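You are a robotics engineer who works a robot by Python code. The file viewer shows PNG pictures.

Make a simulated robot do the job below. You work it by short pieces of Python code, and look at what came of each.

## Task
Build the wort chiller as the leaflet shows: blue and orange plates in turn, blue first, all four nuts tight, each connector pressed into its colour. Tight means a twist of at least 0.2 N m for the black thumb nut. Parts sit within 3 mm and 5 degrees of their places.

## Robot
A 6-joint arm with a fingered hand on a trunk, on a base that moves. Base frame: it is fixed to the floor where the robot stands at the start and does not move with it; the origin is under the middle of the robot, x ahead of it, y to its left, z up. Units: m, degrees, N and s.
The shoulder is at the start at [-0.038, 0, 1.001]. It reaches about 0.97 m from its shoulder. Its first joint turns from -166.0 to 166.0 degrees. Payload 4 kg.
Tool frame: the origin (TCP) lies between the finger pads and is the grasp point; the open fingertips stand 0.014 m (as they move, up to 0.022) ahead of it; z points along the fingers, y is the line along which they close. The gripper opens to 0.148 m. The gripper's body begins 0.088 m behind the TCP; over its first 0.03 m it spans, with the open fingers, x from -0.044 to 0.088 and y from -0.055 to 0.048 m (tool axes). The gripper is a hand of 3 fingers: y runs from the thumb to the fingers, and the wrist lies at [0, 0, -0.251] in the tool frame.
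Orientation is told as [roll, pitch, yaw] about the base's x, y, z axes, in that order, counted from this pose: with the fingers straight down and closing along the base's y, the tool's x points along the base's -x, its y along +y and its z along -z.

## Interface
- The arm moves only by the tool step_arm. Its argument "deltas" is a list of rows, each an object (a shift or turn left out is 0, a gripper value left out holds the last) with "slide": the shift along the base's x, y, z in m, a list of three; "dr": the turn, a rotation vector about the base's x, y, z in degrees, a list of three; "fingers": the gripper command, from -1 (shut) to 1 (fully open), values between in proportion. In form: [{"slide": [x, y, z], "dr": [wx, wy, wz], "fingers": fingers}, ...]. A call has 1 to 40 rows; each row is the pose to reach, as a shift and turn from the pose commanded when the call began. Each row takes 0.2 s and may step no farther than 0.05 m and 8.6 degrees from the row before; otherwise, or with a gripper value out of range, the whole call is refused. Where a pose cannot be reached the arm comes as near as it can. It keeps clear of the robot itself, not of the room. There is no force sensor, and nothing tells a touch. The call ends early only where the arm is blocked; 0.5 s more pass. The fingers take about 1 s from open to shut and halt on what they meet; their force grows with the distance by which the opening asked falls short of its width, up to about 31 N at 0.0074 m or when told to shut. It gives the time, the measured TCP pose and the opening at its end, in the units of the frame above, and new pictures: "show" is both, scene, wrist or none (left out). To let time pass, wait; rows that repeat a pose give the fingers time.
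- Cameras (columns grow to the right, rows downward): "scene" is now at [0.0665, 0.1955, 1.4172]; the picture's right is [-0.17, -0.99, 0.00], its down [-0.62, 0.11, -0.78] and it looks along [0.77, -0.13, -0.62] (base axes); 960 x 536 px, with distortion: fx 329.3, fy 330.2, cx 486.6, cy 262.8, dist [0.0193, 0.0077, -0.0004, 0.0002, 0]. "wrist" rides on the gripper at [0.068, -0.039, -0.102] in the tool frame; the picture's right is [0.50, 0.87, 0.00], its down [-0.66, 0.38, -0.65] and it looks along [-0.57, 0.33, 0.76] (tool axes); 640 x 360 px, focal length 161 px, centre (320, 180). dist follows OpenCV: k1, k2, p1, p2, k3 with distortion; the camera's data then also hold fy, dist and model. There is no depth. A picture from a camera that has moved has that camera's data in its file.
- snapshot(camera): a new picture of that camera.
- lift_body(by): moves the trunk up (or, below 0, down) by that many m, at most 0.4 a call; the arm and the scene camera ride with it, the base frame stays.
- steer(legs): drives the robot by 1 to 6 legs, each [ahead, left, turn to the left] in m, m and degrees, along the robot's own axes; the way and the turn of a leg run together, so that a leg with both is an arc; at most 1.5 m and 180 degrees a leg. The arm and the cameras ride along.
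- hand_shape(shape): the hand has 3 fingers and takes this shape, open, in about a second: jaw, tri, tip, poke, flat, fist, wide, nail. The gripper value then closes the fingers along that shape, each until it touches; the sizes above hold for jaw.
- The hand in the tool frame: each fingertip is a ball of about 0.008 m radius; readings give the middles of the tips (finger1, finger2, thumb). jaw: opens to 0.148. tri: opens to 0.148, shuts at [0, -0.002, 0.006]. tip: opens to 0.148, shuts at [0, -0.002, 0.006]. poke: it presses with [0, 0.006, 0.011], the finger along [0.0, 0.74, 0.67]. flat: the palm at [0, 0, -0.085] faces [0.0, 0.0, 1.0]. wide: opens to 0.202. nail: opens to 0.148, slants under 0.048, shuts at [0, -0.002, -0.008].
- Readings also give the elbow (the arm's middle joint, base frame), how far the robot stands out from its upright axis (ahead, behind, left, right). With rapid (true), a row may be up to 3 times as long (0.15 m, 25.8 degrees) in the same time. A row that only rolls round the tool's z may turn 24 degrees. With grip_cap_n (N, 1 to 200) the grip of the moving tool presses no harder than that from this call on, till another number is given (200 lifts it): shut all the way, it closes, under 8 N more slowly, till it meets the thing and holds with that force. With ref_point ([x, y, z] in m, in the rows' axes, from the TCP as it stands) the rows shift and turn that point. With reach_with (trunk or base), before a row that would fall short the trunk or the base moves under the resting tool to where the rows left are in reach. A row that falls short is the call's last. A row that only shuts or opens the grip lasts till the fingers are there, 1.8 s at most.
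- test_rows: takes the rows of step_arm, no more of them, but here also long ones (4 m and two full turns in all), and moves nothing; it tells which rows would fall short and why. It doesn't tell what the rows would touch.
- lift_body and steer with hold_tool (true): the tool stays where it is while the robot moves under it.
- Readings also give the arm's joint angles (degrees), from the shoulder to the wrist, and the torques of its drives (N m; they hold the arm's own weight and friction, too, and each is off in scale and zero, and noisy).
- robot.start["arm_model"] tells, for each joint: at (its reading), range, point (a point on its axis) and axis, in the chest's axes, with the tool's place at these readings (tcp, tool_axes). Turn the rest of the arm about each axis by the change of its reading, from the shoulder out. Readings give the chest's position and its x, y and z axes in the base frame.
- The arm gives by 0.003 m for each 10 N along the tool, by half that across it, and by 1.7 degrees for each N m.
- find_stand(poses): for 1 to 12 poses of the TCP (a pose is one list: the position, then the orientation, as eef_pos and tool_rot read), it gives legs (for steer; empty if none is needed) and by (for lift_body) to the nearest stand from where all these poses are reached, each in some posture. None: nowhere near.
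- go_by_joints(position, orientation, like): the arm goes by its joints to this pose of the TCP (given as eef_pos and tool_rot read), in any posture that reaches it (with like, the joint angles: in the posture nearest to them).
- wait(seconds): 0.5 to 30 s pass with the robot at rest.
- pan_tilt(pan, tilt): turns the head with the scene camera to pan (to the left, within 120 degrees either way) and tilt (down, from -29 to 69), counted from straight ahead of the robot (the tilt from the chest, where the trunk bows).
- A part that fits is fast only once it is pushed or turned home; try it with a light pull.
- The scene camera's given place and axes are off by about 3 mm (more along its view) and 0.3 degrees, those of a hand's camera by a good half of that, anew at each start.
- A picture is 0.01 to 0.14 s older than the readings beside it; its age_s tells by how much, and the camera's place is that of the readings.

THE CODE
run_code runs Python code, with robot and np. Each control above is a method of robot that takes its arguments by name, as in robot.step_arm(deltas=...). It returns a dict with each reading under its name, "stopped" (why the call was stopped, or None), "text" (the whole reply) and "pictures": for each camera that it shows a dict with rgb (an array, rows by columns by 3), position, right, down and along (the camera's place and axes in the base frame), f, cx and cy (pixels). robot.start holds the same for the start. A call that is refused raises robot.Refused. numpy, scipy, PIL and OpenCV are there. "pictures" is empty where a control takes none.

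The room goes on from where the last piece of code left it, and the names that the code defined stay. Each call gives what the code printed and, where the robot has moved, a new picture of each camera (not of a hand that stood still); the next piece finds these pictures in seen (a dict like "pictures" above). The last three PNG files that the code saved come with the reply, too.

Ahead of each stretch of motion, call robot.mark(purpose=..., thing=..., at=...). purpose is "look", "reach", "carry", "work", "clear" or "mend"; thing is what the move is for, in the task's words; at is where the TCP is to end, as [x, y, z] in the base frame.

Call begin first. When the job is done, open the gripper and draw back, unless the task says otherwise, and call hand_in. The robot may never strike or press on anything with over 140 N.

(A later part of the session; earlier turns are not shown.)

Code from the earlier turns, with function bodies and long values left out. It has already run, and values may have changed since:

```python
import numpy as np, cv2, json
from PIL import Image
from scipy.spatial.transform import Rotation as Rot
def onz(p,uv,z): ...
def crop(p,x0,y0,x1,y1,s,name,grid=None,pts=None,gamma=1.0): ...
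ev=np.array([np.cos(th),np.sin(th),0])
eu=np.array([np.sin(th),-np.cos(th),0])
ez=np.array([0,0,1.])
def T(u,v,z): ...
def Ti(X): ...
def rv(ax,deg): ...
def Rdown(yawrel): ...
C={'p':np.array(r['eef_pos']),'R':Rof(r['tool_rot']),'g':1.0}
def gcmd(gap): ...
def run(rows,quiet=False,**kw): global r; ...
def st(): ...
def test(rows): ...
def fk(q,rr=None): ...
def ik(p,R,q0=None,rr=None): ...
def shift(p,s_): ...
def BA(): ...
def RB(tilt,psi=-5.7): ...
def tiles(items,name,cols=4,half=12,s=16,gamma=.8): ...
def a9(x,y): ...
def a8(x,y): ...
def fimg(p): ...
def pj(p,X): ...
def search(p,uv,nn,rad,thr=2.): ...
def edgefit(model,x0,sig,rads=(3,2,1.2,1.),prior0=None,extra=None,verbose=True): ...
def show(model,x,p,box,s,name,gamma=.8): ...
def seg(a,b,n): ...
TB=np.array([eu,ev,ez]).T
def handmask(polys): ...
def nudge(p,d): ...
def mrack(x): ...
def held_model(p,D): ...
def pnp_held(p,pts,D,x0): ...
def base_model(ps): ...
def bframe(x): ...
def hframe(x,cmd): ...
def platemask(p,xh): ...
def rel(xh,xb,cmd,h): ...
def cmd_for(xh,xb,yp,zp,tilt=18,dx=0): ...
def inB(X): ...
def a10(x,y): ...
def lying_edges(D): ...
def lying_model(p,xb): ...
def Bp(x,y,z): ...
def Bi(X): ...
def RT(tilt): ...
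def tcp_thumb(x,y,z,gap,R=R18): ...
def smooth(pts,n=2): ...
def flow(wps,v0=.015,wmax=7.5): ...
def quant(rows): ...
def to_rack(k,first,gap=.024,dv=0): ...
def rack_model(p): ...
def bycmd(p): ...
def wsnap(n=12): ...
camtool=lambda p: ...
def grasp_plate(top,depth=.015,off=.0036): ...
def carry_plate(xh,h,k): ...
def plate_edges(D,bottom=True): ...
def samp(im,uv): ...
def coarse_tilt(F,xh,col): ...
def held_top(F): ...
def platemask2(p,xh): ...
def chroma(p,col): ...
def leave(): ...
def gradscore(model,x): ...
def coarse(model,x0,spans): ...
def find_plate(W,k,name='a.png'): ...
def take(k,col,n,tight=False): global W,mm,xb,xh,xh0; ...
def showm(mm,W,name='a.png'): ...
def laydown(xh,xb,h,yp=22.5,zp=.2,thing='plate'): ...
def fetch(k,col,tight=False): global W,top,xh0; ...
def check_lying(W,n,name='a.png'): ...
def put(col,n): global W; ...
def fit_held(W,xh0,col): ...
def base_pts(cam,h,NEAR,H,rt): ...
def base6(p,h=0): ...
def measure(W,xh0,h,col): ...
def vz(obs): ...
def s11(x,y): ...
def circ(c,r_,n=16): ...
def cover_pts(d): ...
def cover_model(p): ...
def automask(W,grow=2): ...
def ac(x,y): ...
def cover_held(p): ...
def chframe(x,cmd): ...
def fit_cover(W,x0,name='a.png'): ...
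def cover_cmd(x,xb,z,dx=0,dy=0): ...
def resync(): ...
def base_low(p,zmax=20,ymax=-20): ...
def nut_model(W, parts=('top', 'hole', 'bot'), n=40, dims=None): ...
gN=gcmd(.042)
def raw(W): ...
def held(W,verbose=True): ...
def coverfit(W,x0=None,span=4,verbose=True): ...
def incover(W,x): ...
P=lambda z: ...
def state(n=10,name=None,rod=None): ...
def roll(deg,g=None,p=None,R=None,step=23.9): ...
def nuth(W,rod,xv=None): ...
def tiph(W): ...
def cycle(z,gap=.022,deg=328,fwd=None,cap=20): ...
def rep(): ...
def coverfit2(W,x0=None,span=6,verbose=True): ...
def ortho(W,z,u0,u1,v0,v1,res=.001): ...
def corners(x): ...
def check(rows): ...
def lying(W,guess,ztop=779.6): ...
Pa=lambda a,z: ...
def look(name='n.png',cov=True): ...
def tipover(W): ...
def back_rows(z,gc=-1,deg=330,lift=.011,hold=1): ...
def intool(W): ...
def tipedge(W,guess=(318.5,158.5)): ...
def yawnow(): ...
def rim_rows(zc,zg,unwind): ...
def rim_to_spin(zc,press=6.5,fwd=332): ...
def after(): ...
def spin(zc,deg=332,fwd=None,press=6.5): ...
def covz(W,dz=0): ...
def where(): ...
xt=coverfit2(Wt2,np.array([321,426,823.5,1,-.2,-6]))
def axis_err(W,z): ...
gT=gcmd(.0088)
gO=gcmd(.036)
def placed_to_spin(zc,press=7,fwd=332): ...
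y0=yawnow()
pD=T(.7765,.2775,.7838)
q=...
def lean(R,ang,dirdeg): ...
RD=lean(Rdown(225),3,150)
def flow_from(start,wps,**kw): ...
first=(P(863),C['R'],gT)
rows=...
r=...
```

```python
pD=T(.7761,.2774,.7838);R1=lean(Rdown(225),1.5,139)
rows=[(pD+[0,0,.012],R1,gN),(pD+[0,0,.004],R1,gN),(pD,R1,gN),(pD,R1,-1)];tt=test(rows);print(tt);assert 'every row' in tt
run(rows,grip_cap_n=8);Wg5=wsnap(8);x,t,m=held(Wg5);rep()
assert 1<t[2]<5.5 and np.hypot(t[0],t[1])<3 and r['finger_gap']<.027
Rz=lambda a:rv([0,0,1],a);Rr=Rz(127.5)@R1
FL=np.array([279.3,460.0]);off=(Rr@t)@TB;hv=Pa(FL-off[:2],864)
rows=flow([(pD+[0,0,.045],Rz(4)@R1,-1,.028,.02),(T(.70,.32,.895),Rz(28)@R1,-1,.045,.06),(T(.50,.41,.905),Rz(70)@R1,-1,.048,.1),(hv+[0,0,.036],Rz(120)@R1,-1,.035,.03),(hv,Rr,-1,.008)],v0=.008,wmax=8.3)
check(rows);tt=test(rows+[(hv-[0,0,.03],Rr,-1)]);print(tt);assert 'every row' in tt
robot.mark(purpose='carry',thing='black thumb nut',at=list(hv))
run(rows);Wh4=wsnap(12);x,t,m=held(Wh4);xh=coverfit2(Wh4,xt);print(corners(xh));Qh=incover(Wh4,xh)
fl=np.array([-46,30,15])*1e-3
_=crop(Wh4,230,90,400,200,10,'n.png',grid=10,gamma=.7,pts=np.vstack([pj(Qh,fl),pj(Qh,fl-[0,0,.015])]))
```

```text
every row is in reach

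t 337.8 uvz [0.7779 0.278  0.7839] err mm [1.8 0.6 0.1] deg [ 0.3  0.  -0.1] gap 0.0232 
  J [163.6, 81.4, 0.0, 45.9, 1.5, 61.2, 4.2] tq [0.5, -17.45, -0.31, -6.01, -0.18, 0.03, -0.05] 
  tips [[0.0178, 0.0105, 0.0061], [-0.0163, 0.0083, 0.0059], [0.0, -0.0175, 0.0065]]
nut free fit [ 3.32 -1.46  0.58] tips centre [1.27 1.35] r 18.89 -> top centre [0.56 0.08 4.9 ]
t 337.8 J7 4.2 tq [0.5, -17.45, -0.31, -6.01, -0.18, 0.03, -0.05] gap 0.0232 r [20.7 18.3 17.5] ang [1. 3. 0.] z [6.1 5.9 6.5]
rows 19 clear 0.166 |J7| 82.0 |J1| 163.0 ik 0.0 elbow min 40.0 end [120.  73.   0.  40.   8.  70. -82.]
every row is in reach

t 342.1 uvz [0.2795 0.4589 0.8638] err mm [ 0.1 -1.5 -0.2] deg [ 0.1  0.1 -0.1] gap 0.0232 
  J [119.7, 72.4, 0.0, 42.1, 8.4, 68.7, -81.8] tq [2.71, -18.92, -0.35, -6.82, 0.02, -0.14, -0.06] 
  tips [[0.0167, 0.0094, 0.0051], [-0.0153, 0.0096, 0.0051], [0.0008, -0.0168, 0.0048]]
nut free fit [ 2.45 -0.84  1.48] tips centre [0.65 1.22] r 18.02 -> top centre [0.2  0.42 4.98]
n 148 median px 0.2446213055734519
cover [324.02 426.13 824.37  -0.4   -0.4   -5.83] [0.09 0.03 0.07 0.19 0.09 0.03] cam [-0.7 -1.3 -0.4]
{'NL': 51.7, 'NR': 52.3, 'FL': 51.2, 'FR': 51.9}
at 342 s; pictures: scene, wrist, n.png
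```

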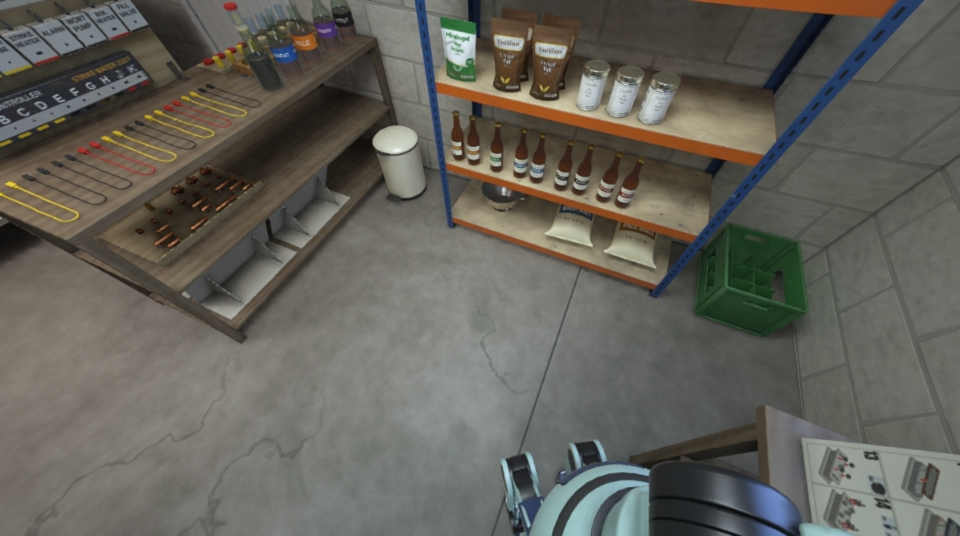

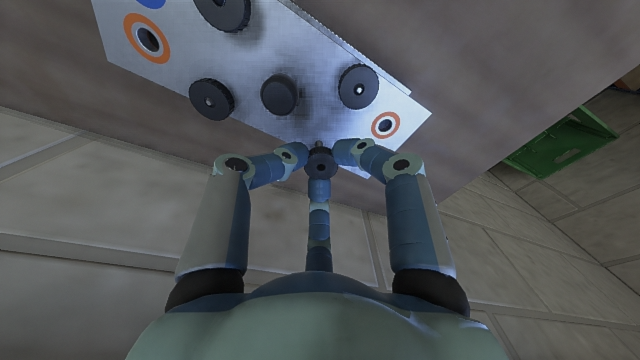

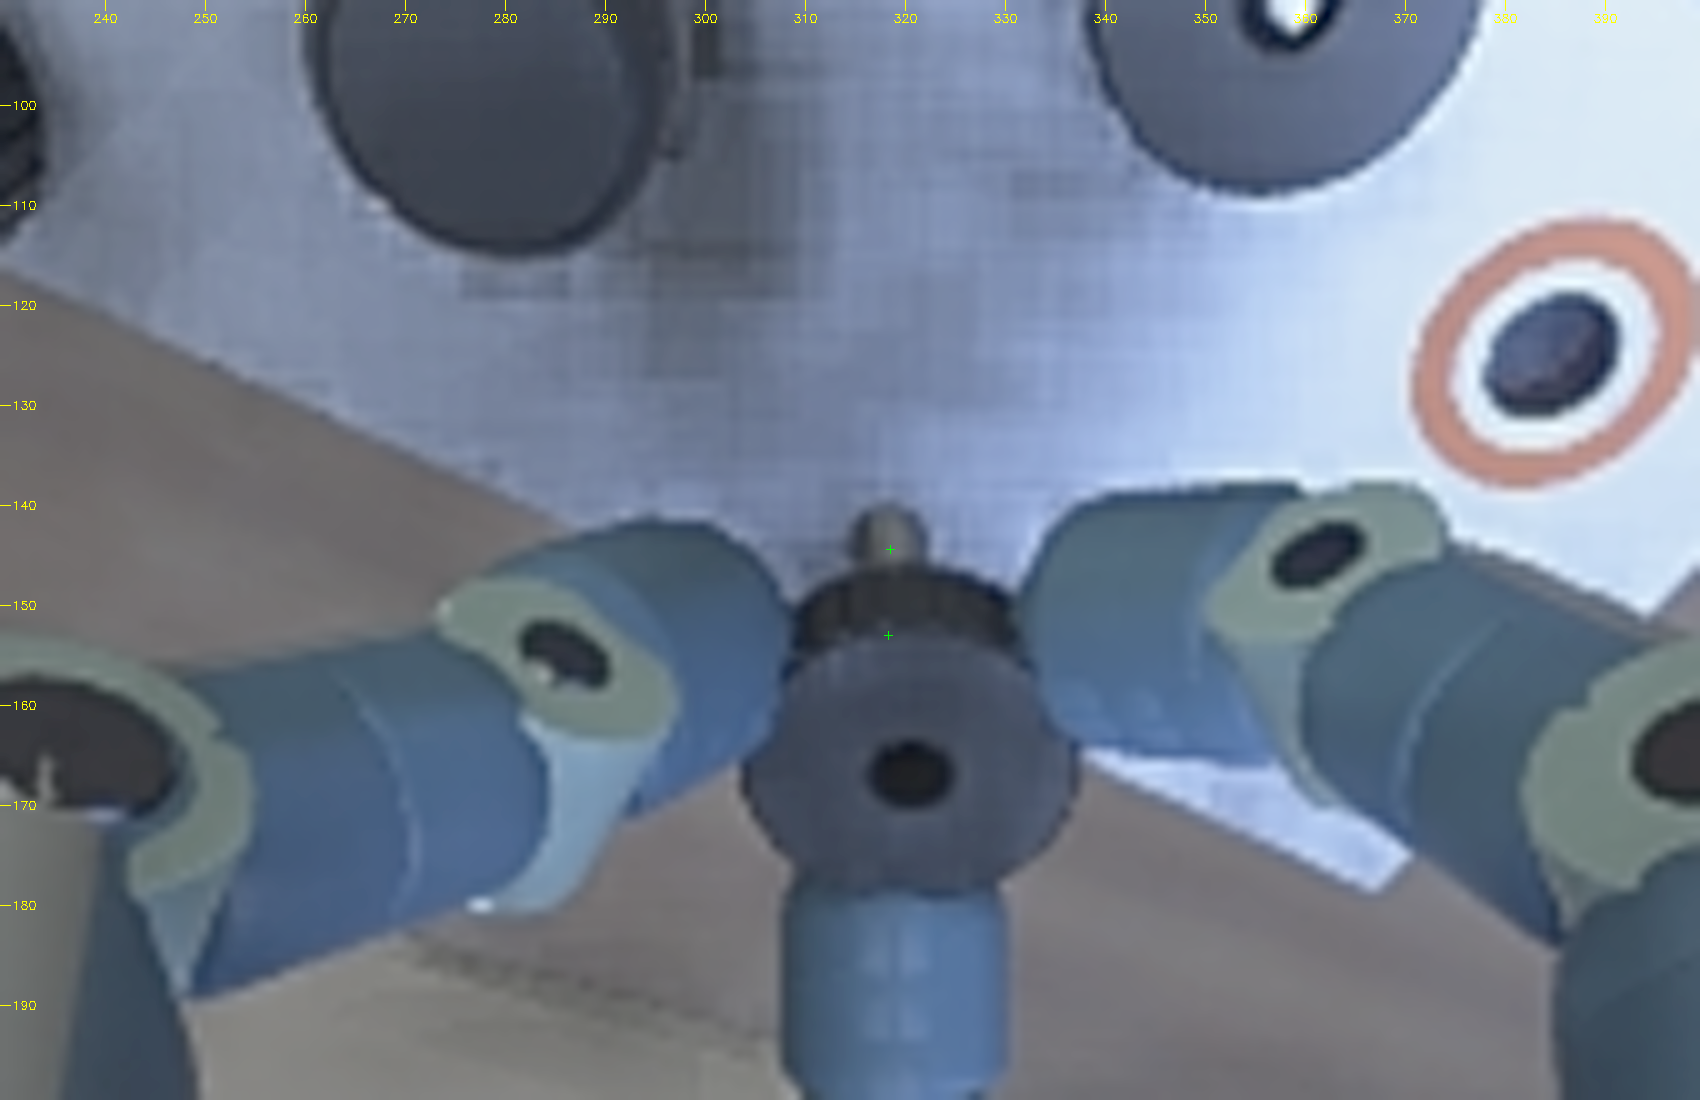

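```python
c,R_=bframe(xh);rA=Ti(c+R_@fl)*1e3;rB=Ti(onz(Wh4,(318.4,143.4),(772.6+51.2)*1e-3))*1e3
t=np.array([.75,.1,4.2]);nut=Ti(C['p']+Rr@t*1e-3)*1e3;print(rA,rB,nut,Ti(C['p'])*1e3)
rod=(rA[:2]+rB[:2])/2;a1=Ti(C['p'])[:2]*1e3+.8*(rod-nut[:2]);print(a1)
run([(Pa(a1,z),Rr,-1) for z in (860,855.5,851.5,848,845,843)]);rep()
Wp=wsnap(12);print(tipover(Wp));print(axis_err(Wp,839.3));_=crop(Wp,280,130,360,200,14,'n.png',grid=10,gamma=.7)
```

```text
[281.2122 460.7648 838.8396] [281.9023 459.6429 823.8   ] [279.2522 459.7939 859.782 ] [279.4425 460.4145 864.    ]
[281.2865 460.7424]
t 343.4 uvz [0.2812 0.4605 0.8428] err mm [-0.1 -0.2 -0.2] deg [ 0.2  0.1 -0.2] gap 0.0231 
  J [119.7, 74.2, 0.0, 41.8, 8.6, 67.1, -81.9] tq [3.15, -16.6, -0.33, -5.27, -0.44, 0.11, -0.14] 
  tips [[0.0167, 0.0094, 0.0051], [-0.0153, 0.0096, 0.0051], [-0.0002, -0.0155, 0.0048]]
t 343.4 J7 -81.9 tq [3.15, -16.6, -0.33, -5.27, -0.44, 0.11, -0.14] gap 0.0231 r [19.2 18.1 15.5] ang [-1. -2. -1.] z [5.1 5.1 4.8]
-0.5
[280.52 459.43 839.3 ]
at 343 s; pictures: scene, wrist, n.png
```

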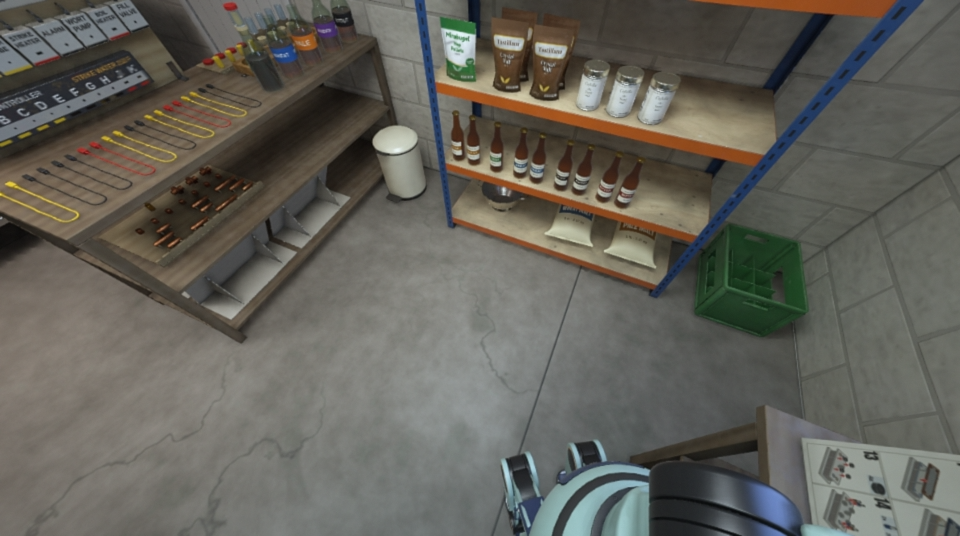

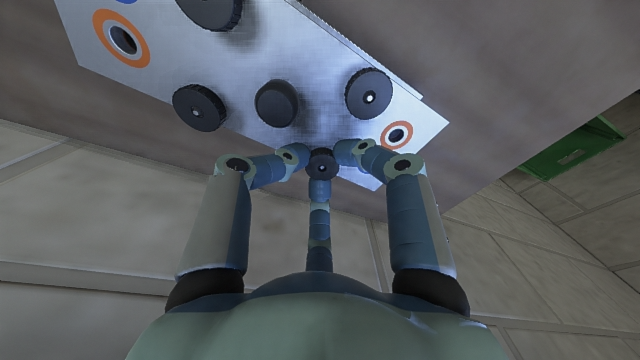

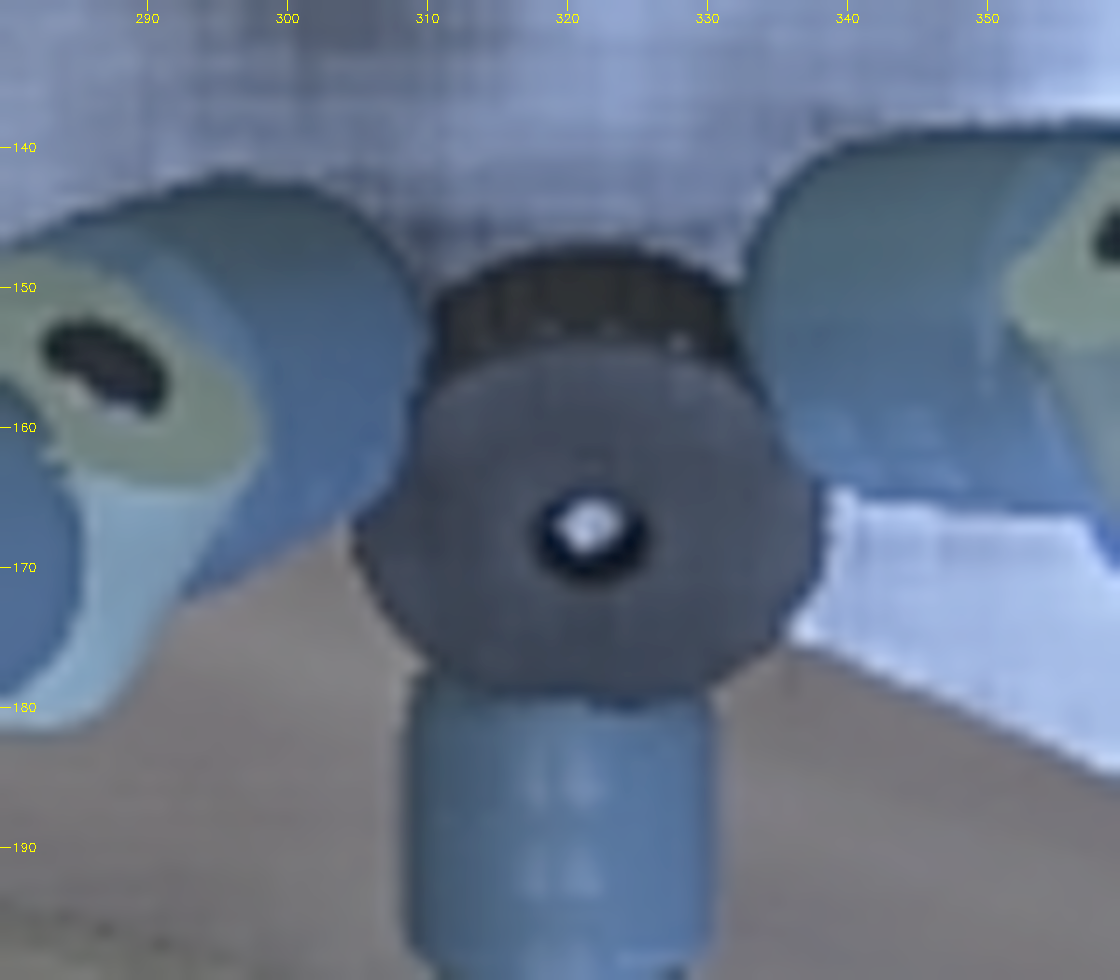

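```python
ax=np.array([280.6,459.7]);zc=857.8
p0,R0_=C['p'],C['R'];up=P(zc+4);Rv=Rdown(352.5+6);tot=r['joint angles'][6]-6+166.5;Rn=Rv@rv([0,0,1],-tot);pn=P(zc-7)
rows=[(p0,R0_,gO),((p0+up)/2,R0_,gO),(up,Rv,gO)]+roll(-tot,gT,up,Rv,step=23.95)+[(P(zc+1),Rn,gT),(pn,Rn,gT)]
tt=test(rows);print(tt);assert 'every row' in tt
rows+=roll(332,gT,pn,Rn)
robot.mark(purpose='work',thing='black thumb nut',at=list(pn))
run(rows,quiet=True);W_,d=after();Ws=[W_];zc-=.9
for i in range(2):
    W_,d=spin(zc,press=7);Ws.append(W_);zc-=.9
    if r['joint torques'][6]>.04: break
Image.fromarray(np.hstack([crop(w,300,135,340,175,15,None,grid=5,gamma=.55) for w in Ws])).save('n.png')
```

```text
every row is in reach

t 349.1 z 855.8 cam [ 1.1 -1.7  6.3] J7 165.2 tq [2.17, -12.09, -0.35, -3.15, -0.26, -0.8, -0.06] tip-edge 12.72 [316.46 160.22] r [16.5 13.  12. ] ang [ 11. -15.   1.]
t 356.2 z 855.5 cam [ 1.1 -1.1  7.2] J7 165.4 tq [2.02, -11.46, -0.32, -2.91, -0.16, -0.78, -0.08] tip-edge 13.1 [316.83 160.65] r [12.5 12.7 12.9] ang [ 10. -14.  -2.]
t 363.2 z 855.9 cam [ 1.8 -0.4  7. ] J7 165.4 tq [1.18, -12.23, -0.35, -2.78, 0.07, -0.2, -0.06] tip-edge 13.71 [317.29 162.41] r [ 9.8 13.7 10.8] ang [  2. -12.   2.]
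at 363 s; pictures: scene, wrist, n.png
```

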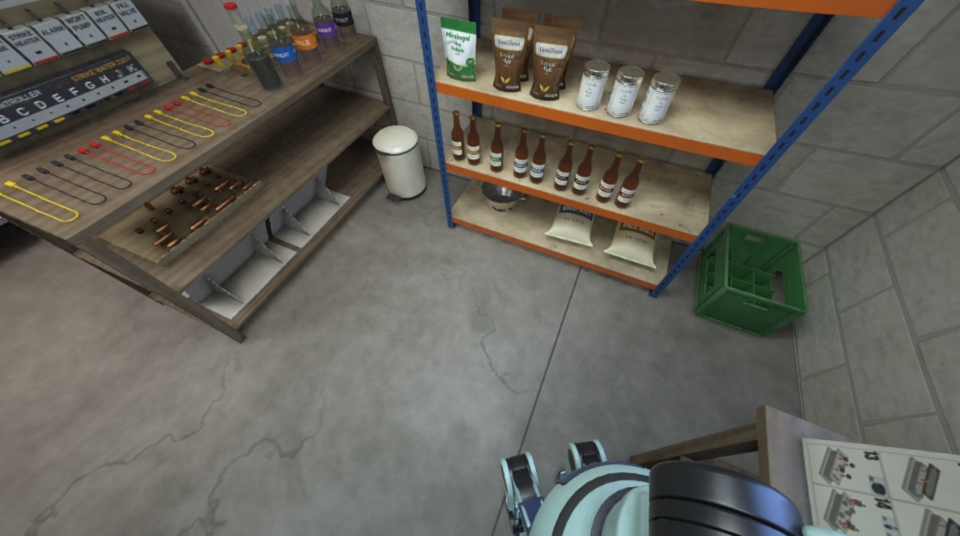

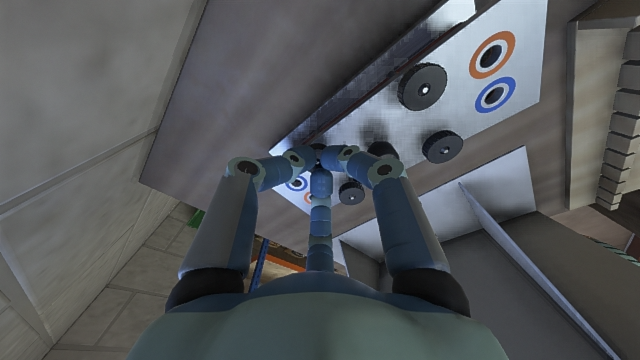

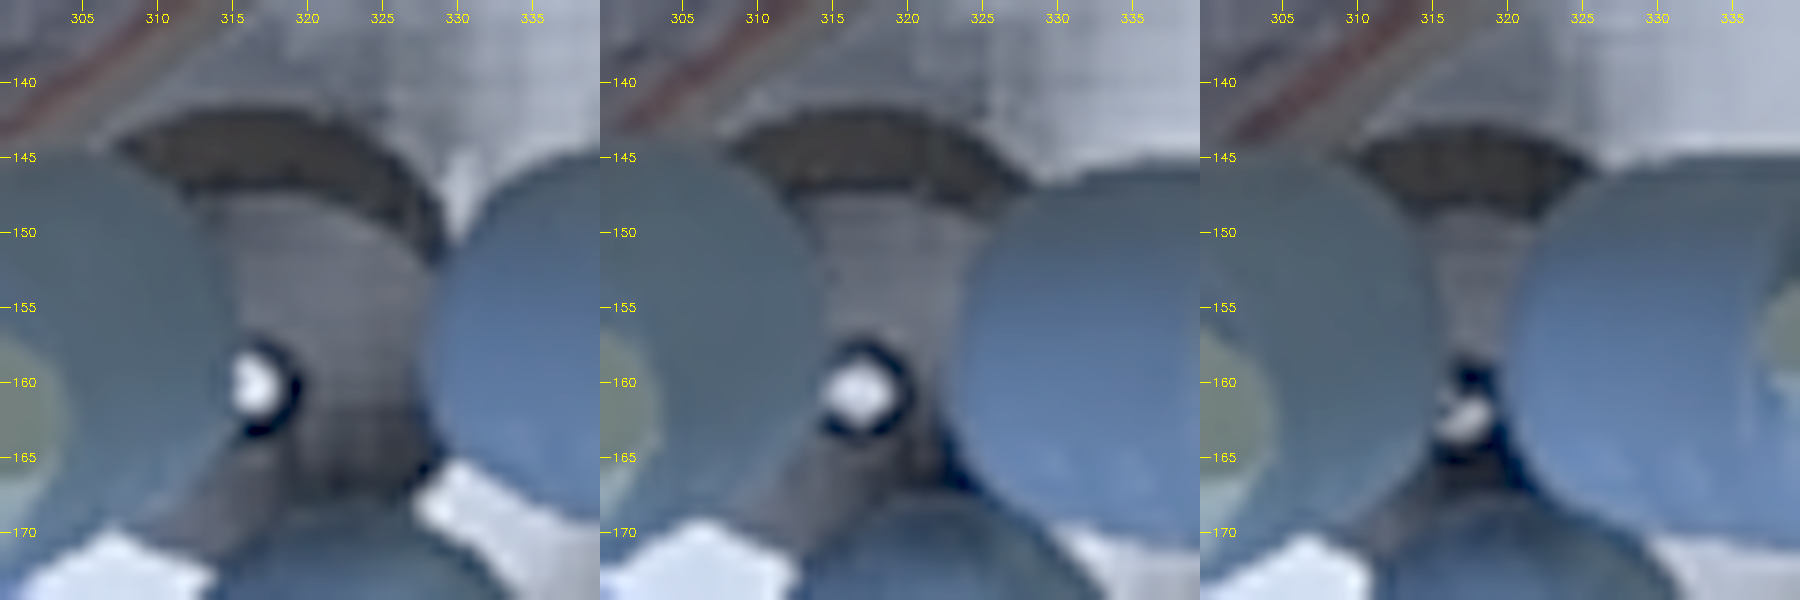

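```python
ax=np.array([279.5,459.6])
W_,d=spin(zc,press=7);zc-=.9
print(corners(coverfit2(W_,xt+[0,0,-6,0,0,0])))
_=crop(W_,300,135,340,175,15,'n.png',grid=5,gamma=.55)
```

```text
t 370.1 z 854.3 cam [ 3.  -0.1  6.5] J7 165.4 tq [0.45, -12.16, -0.33, -2.58, 0.13, -0.95, -0.1] tip-edge 14.0 [315.69 162.  ] r [17.  13.5 12.6] ang [  4. -10.  -0.]
n 159 median px 0.1491080880762008
cover [318.18 425.89 817.25   0.5    0.14  -6.31] [0.08 0.06 0.08 0.1  0.06 0.05] cam [ 3.  -0.1  6.5]
{'NL': 44.5, 'NR': 44.3, 'FL': 45.0, 'FR': 44.8}
at 370 s; pictures: scene, wrist, n.png
```

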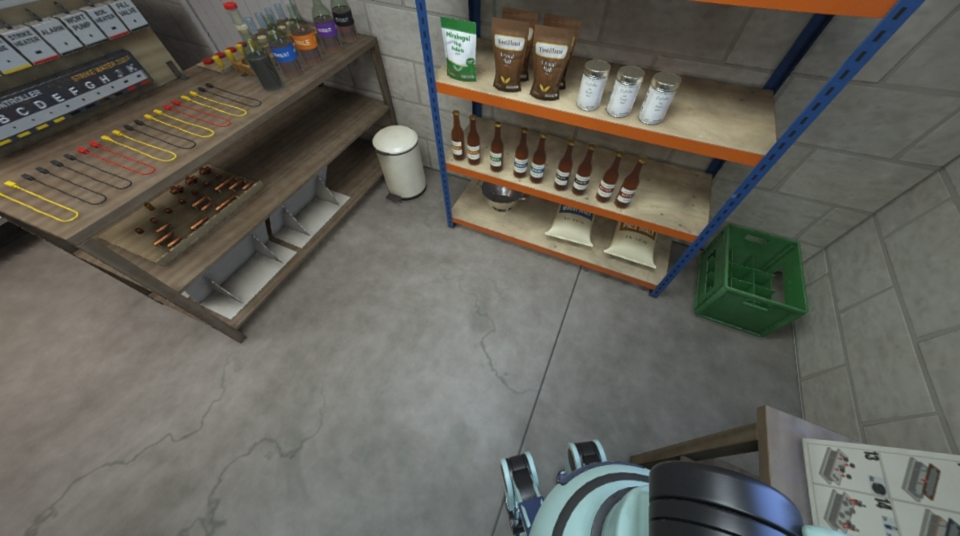

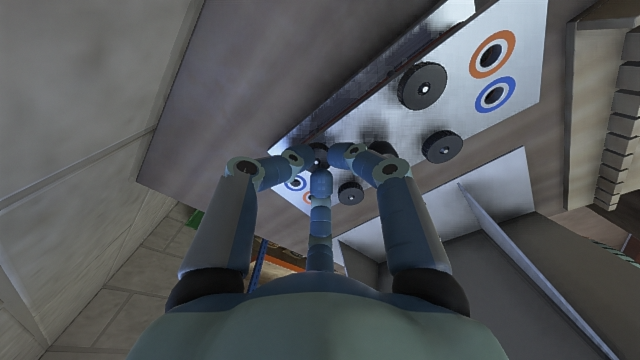

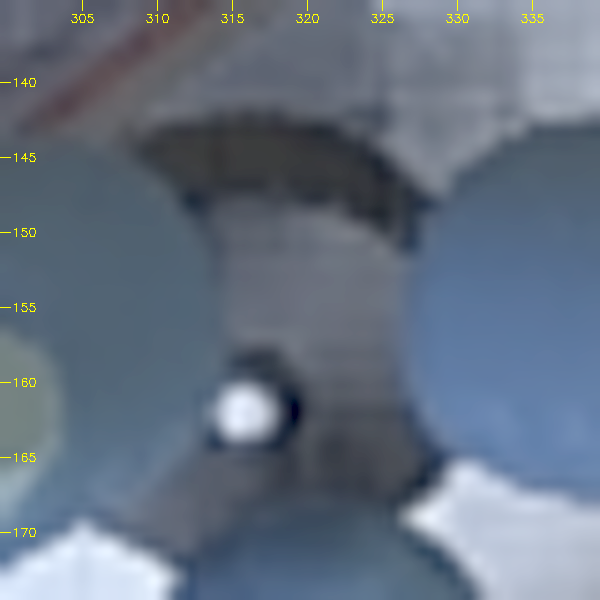

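```python
ax=np.array([280.0,459.6]);gO=gcmd(.037);print(yawnow())
robot.mark(purpose='work',thing='black thumb nut',at=list(P(839.3)))
run(rim_rows(854.5,839.3,174-yawnow())[:-1],quiet=True,grip_cap_n=18);st();rep();Ws=[wsnap(12)]
for i in range(2):
    run(roll(32,step=11),quiet=True);rep()
    if r['joint torques'][6]>.27: break
Ws.append(wsnap(12));print([tipover(w) for w in Ws],axis_err(Ws[0],839.3))
Image.fromarray(np.hstack([crop(w,285,130,355,200,13,None,grid=5,gamma=.55) for w in Ws])).save('n.png')
```

```text
105.10000000000005
t 372.7 uvz [0.2811 0.4592 0.8408] err mm [ 1.1 -0.4  1.5] deg [ 0.2 -0.1  0.1] gap 0.0267 
  J [119.6, 76.5, 0.0, 37.4, 8.3, 70.8, 96.8] tq [3.11, -16.87, -0.33, -5.3, -0.36, -0.19, -0.13] 
  tips [[0.0173, 0.0101, 0.0059], [-0.0179, 0.0111, 0.0064], [0.0003, -0.0214, 0.0066]]
t 372.7 J7 96.8 tq [3.11, -16.87, -0.33, -5.3, -0.36, -0.19, -0.13] gap 0.0267 r [20.  21.1 21.4] ang [ 0. -2.  1.] z [5.9 6.4 6.6]
t 373.8 J7 128.4 tq [3.83, -16.68, -0.31, -6.3, -0.51, -0.37, 0.16] gap 0.024 r [17.7 18.2 16.4] ang [-28. -15.   1.] z [5.2 4.3 4. ]
t 375.0 J7 160.6 tq [-0.83, -16.98, -0.3, -5.7, 1.05, 0.09, 0.03] gap 0.025 r [14.  21.5 16.4] ang [21. 14.  1.] z [3.6 5.1 4. ]
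[np.float64(3.25), np.float64(2.28)] [277.28 459.38 839.3 ]
at 375 s; pictures: scene, wrist, n.png
```

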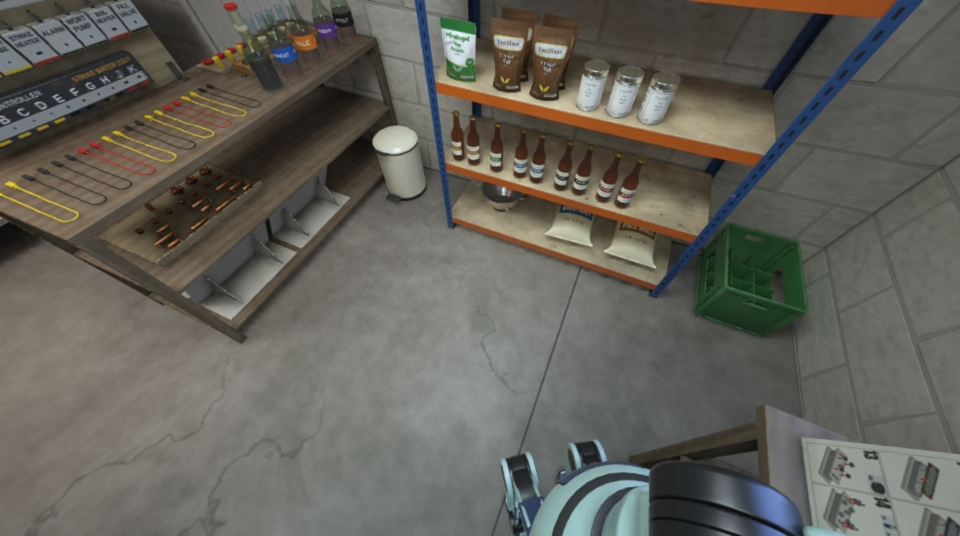

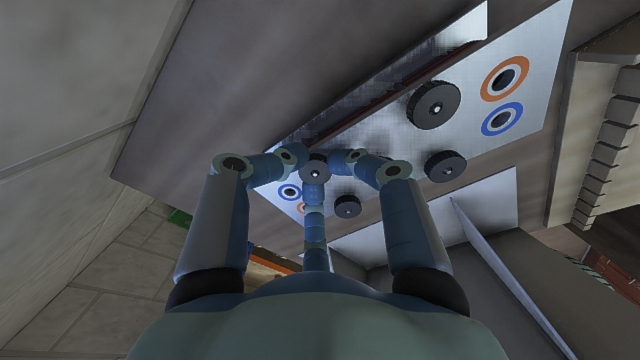

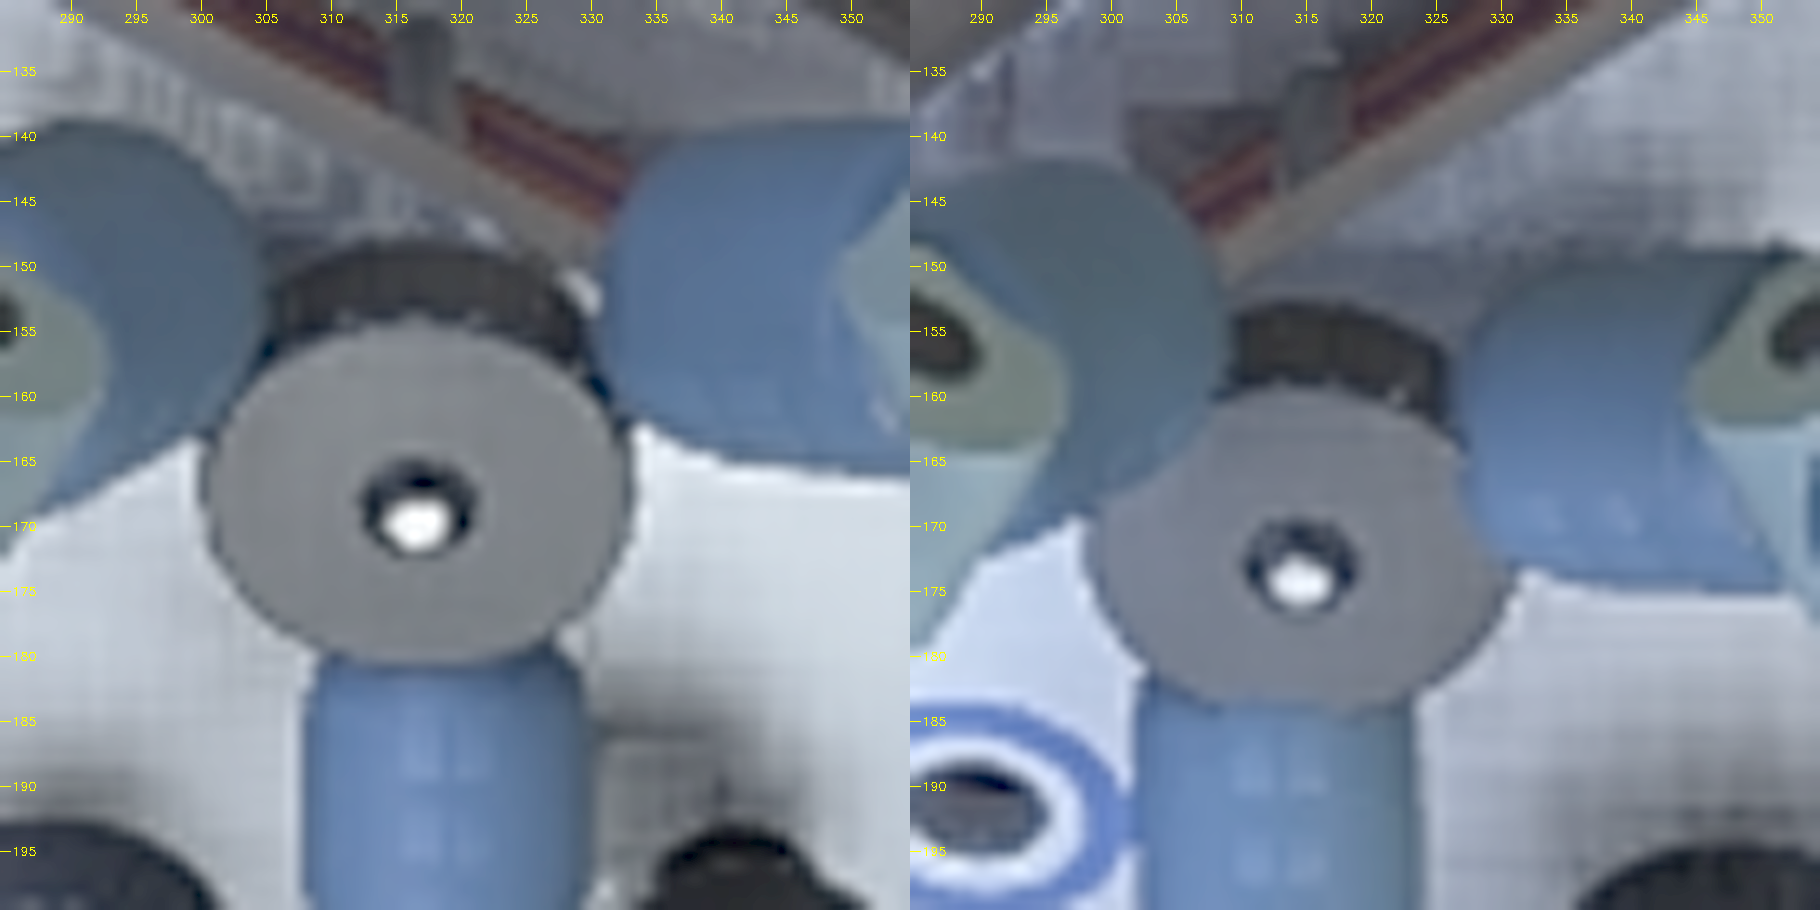

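```python
def regrip_rows(zg,unwind,lift=9):
    p0,R0_=C['p'],C['R'];up=P(zg+lift);e=8.5
    rows=[(p0,R0_,gO),(up,R0_@rv([0,0,1],-e),gO)]
    rows+=roll(-(unwind-2*e),gO,up,rows[-1][1],step=23.95);Rn=R0_@rv([0,0,1],-unwind)
    return rows+[(P(zg+4),Rn,gO),(P(zg),Rn,gO)]
def nutfit(W,ztop,guess):
    W['mask']=automask(W,1);m=nut_model(W,parts=('top','bot'),n=60,dims=(13.9,10,3.28));x0=coarse(m,[*guess[:2],ztop],{0:np.arange(-4,4.1,.7),1:np.arange(-4,4.1,.7)})
    x,sd=edgefit(m,x0,[3,3,.01],rads=(2,1.2,1),verbose=False);return x,m
ax=np.array([279.0,458.4])
run(regrip_rows(841.3,64),quiet=True);st();rep();Wo=wsnap(12);x,m=nutfit(Wo,836.8,ax);print(x,axis_err(Wo,839.3),camtool(Wo),tipover(Wo))
_=show(m,x,Wo,(285,130,355,200),14,'n.png',gamma=.6)
```

```text
t 377.2 uvz [0.2797 0.4583 0.8423] err mm [ 0.7 -0.1  1. ] deg [ 0.2 -0.2 -0. ] gap 0.0369 
  J [119.5, 75.8, 0.0, 38.9, 8.2, 70.0, 96.9] tq [2.27, -17.46, -0.26, -6.0, 0.05, -0.31, -0.05] 
  tips [[0.0221, 0.0129, 0.0051], [-0.0227, 0.0128, 0.006], [0.0003, -0.0262, 0.0066]]
t 377.2 J7 96.9 tq [2.27, -17.46, -0.26, -6.0, 0.05, -0.31, -0.05] gap 0.0369 r [25.6 26.1 26.2] ang [0. 1. 1.] z [5.1 6.  6.6]
[276.8647 457.5609 836.8005] [276.48 458.61 839.3 ] [ 1.3  0.4 -0.4] 2.16
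at 377 s; pictures: scene, wrist, n.png
```

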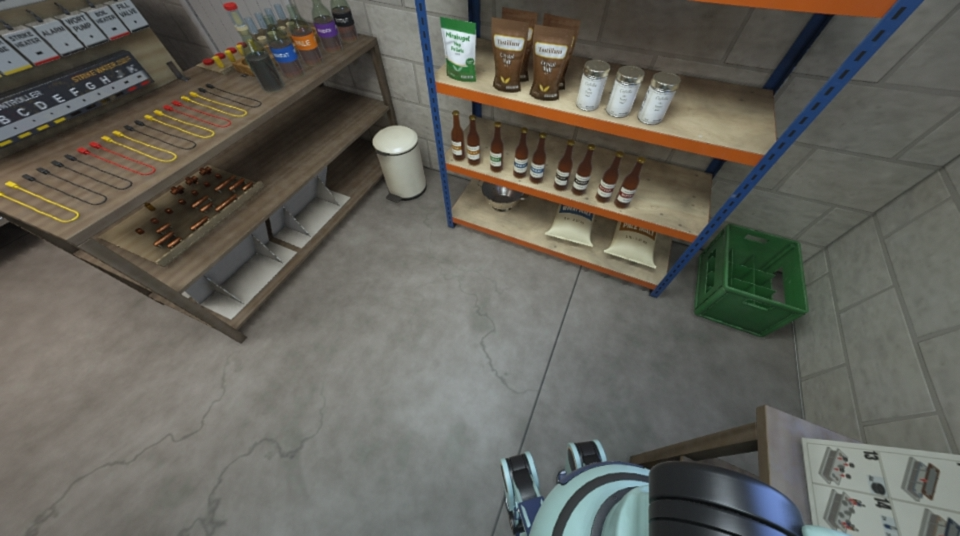

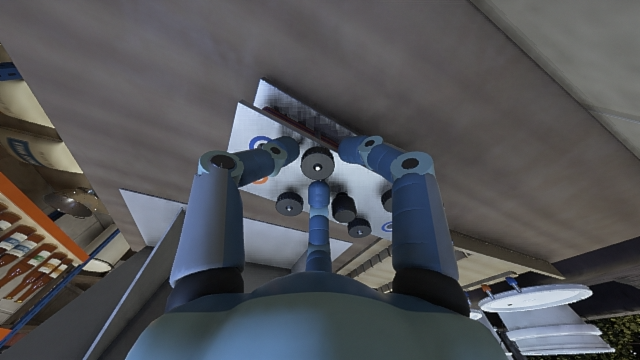

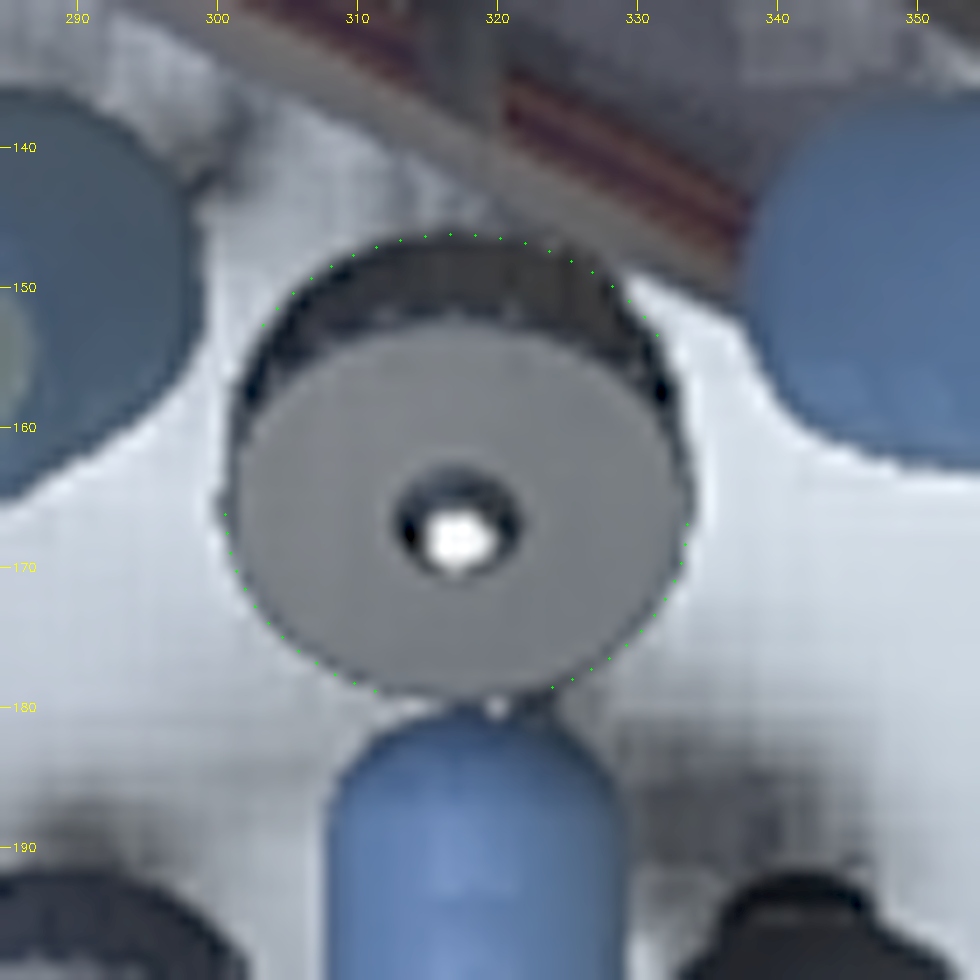

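```python
ax=np.array([277.9,458.2]);R0_=C['R']
def twist(zg,deg=64,cap=11,step=16.1):
    R0_=C['R'];p=P(zg);rows=[]
    if np.linalg.norm(p-C['p'])>2e-4: rows.append((p,R0_,gO))
    rows+=[(p,R0_,-1),(p,R0_,-1)]+roll(deg,-1,p,R0_,step=step)
    run(rows,quiet=True,grip_cap_n=cap);rep();e=np.array(r['eef_pos'])-C['p'];print('   err',(e@TB*1e3).round(1))
twist(841.0);Wq=wsnap(12);print(tipover(Wq));_=crop(Wq,285,130,355,200,14,'n.png',gamma=.6,grid=5)
```

```text
t 379.2 J7 160.8 tq [3.77, -18.13, -0.39, -5.87, -0.47, 0.38, -0.03] gap 0.0214 r [17.5 15.8 16.6] ang [-6.  2. -0.] z [3.9 3.3 5.8]
   err [ 1.   0.2 -2. ]
2.62
at 379 s; pictures: scene, wrist, n.png
```

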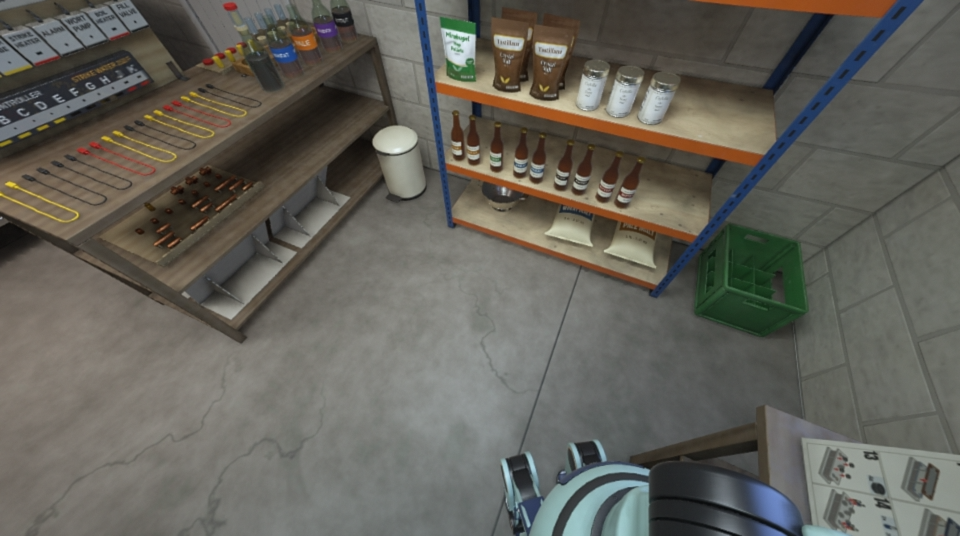

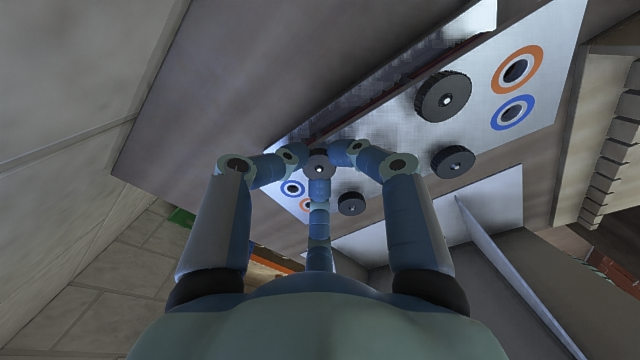

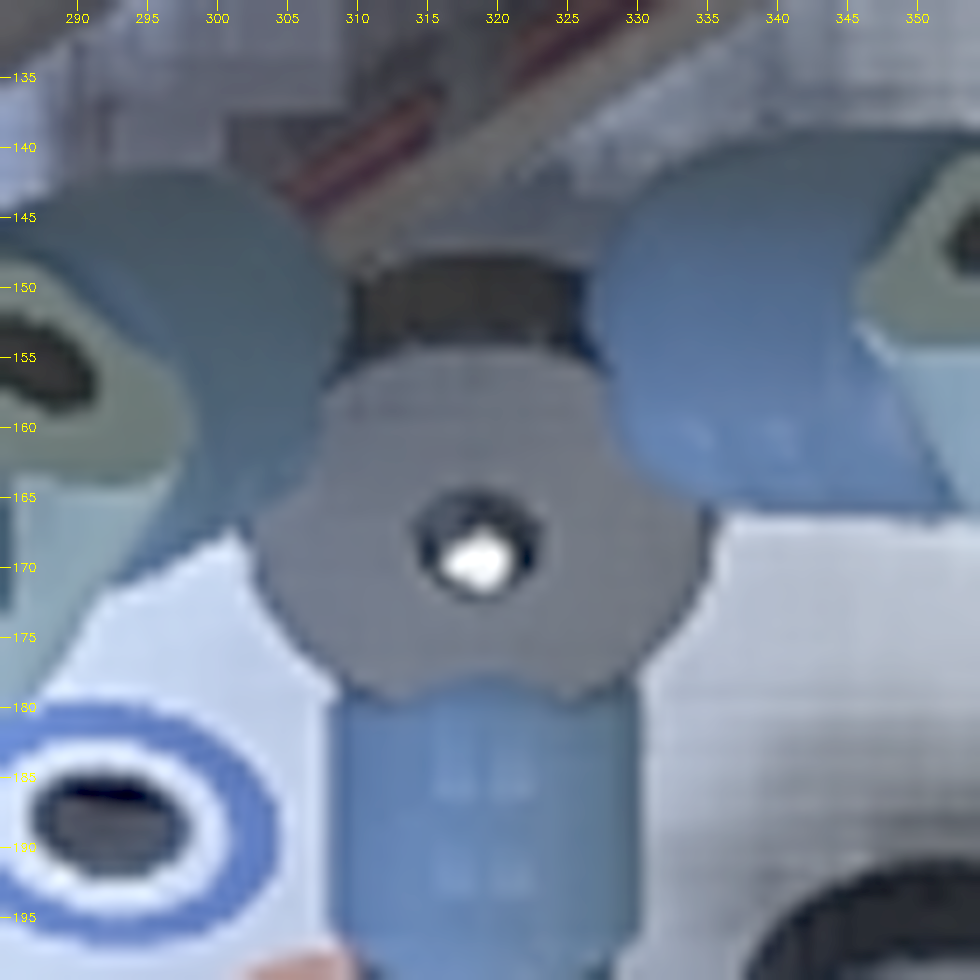

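```python
def stroke(zg,deg=64,unwind=None,cap=10,step=16.1,lift=9):
    rows=regrip_rows(zg,deg if unwind is None else unwind,lift);p,Rn=rows[-1][0],rows[-1][1]
    rows+=[(p,Rn,-1)]+roll(deg,-1,p,Rn,step=step)
    run(rows,quiet=True,grip_cap_n=cap);rep();e=np.array(r['eef_pos'])-C['p'];W=wsnap(8);print('   err',(e@TB*1e3).round(1),'tip',tiph(W)[1],tipover(W));return W
Ws=[]
for i in range(3):
    Ws.append(stroke(840.2))
    if r['joint torques'][6]>.1: break
Image.fromarray(np.hstack([crop(w,290,135,350,195,10,None,grid=5,gamma=.55) for w in Ws])).save('n.png')
```

```text
t 382.7 J7 160.6 tq [1.45, -17.39, -0.33, -5.91, 0.35, 0.73, -0.02] gap 0.0238 r [16.6 20.3 17.6] ang [-26. -18.   0.] z [4.1 3.8 4.7]
   err [ 2.4  0.3 -0.1] tip [317.1  171.43] 2.41
t 386.3 J7 160.2 tq [1.95, -17.3, -0.28, -5.85, 0.09, 0.5, 0.06] gap 0.0221 r [17.1 19.1 17.6] ang [-30. -17.   0.] z [3.5 5.2 4.7]
   err [2.5 1.3 0.7] tip [318.3  171.35] 2.17
t 389.9 J7 160.5 tq [1.36, -17.0, -0.36, -5.28, 0.16, 1.12, 0.07] gap 0.0222 r [17.1 18.7 17.2] ang [-28. -14.   3.] z [5.4 4.8 4.5]
   err [2.1 1.3 0.5] tip [318.67 171.4 ] 2.37
at 390 s; pictures: scene, wrist, n.png
```

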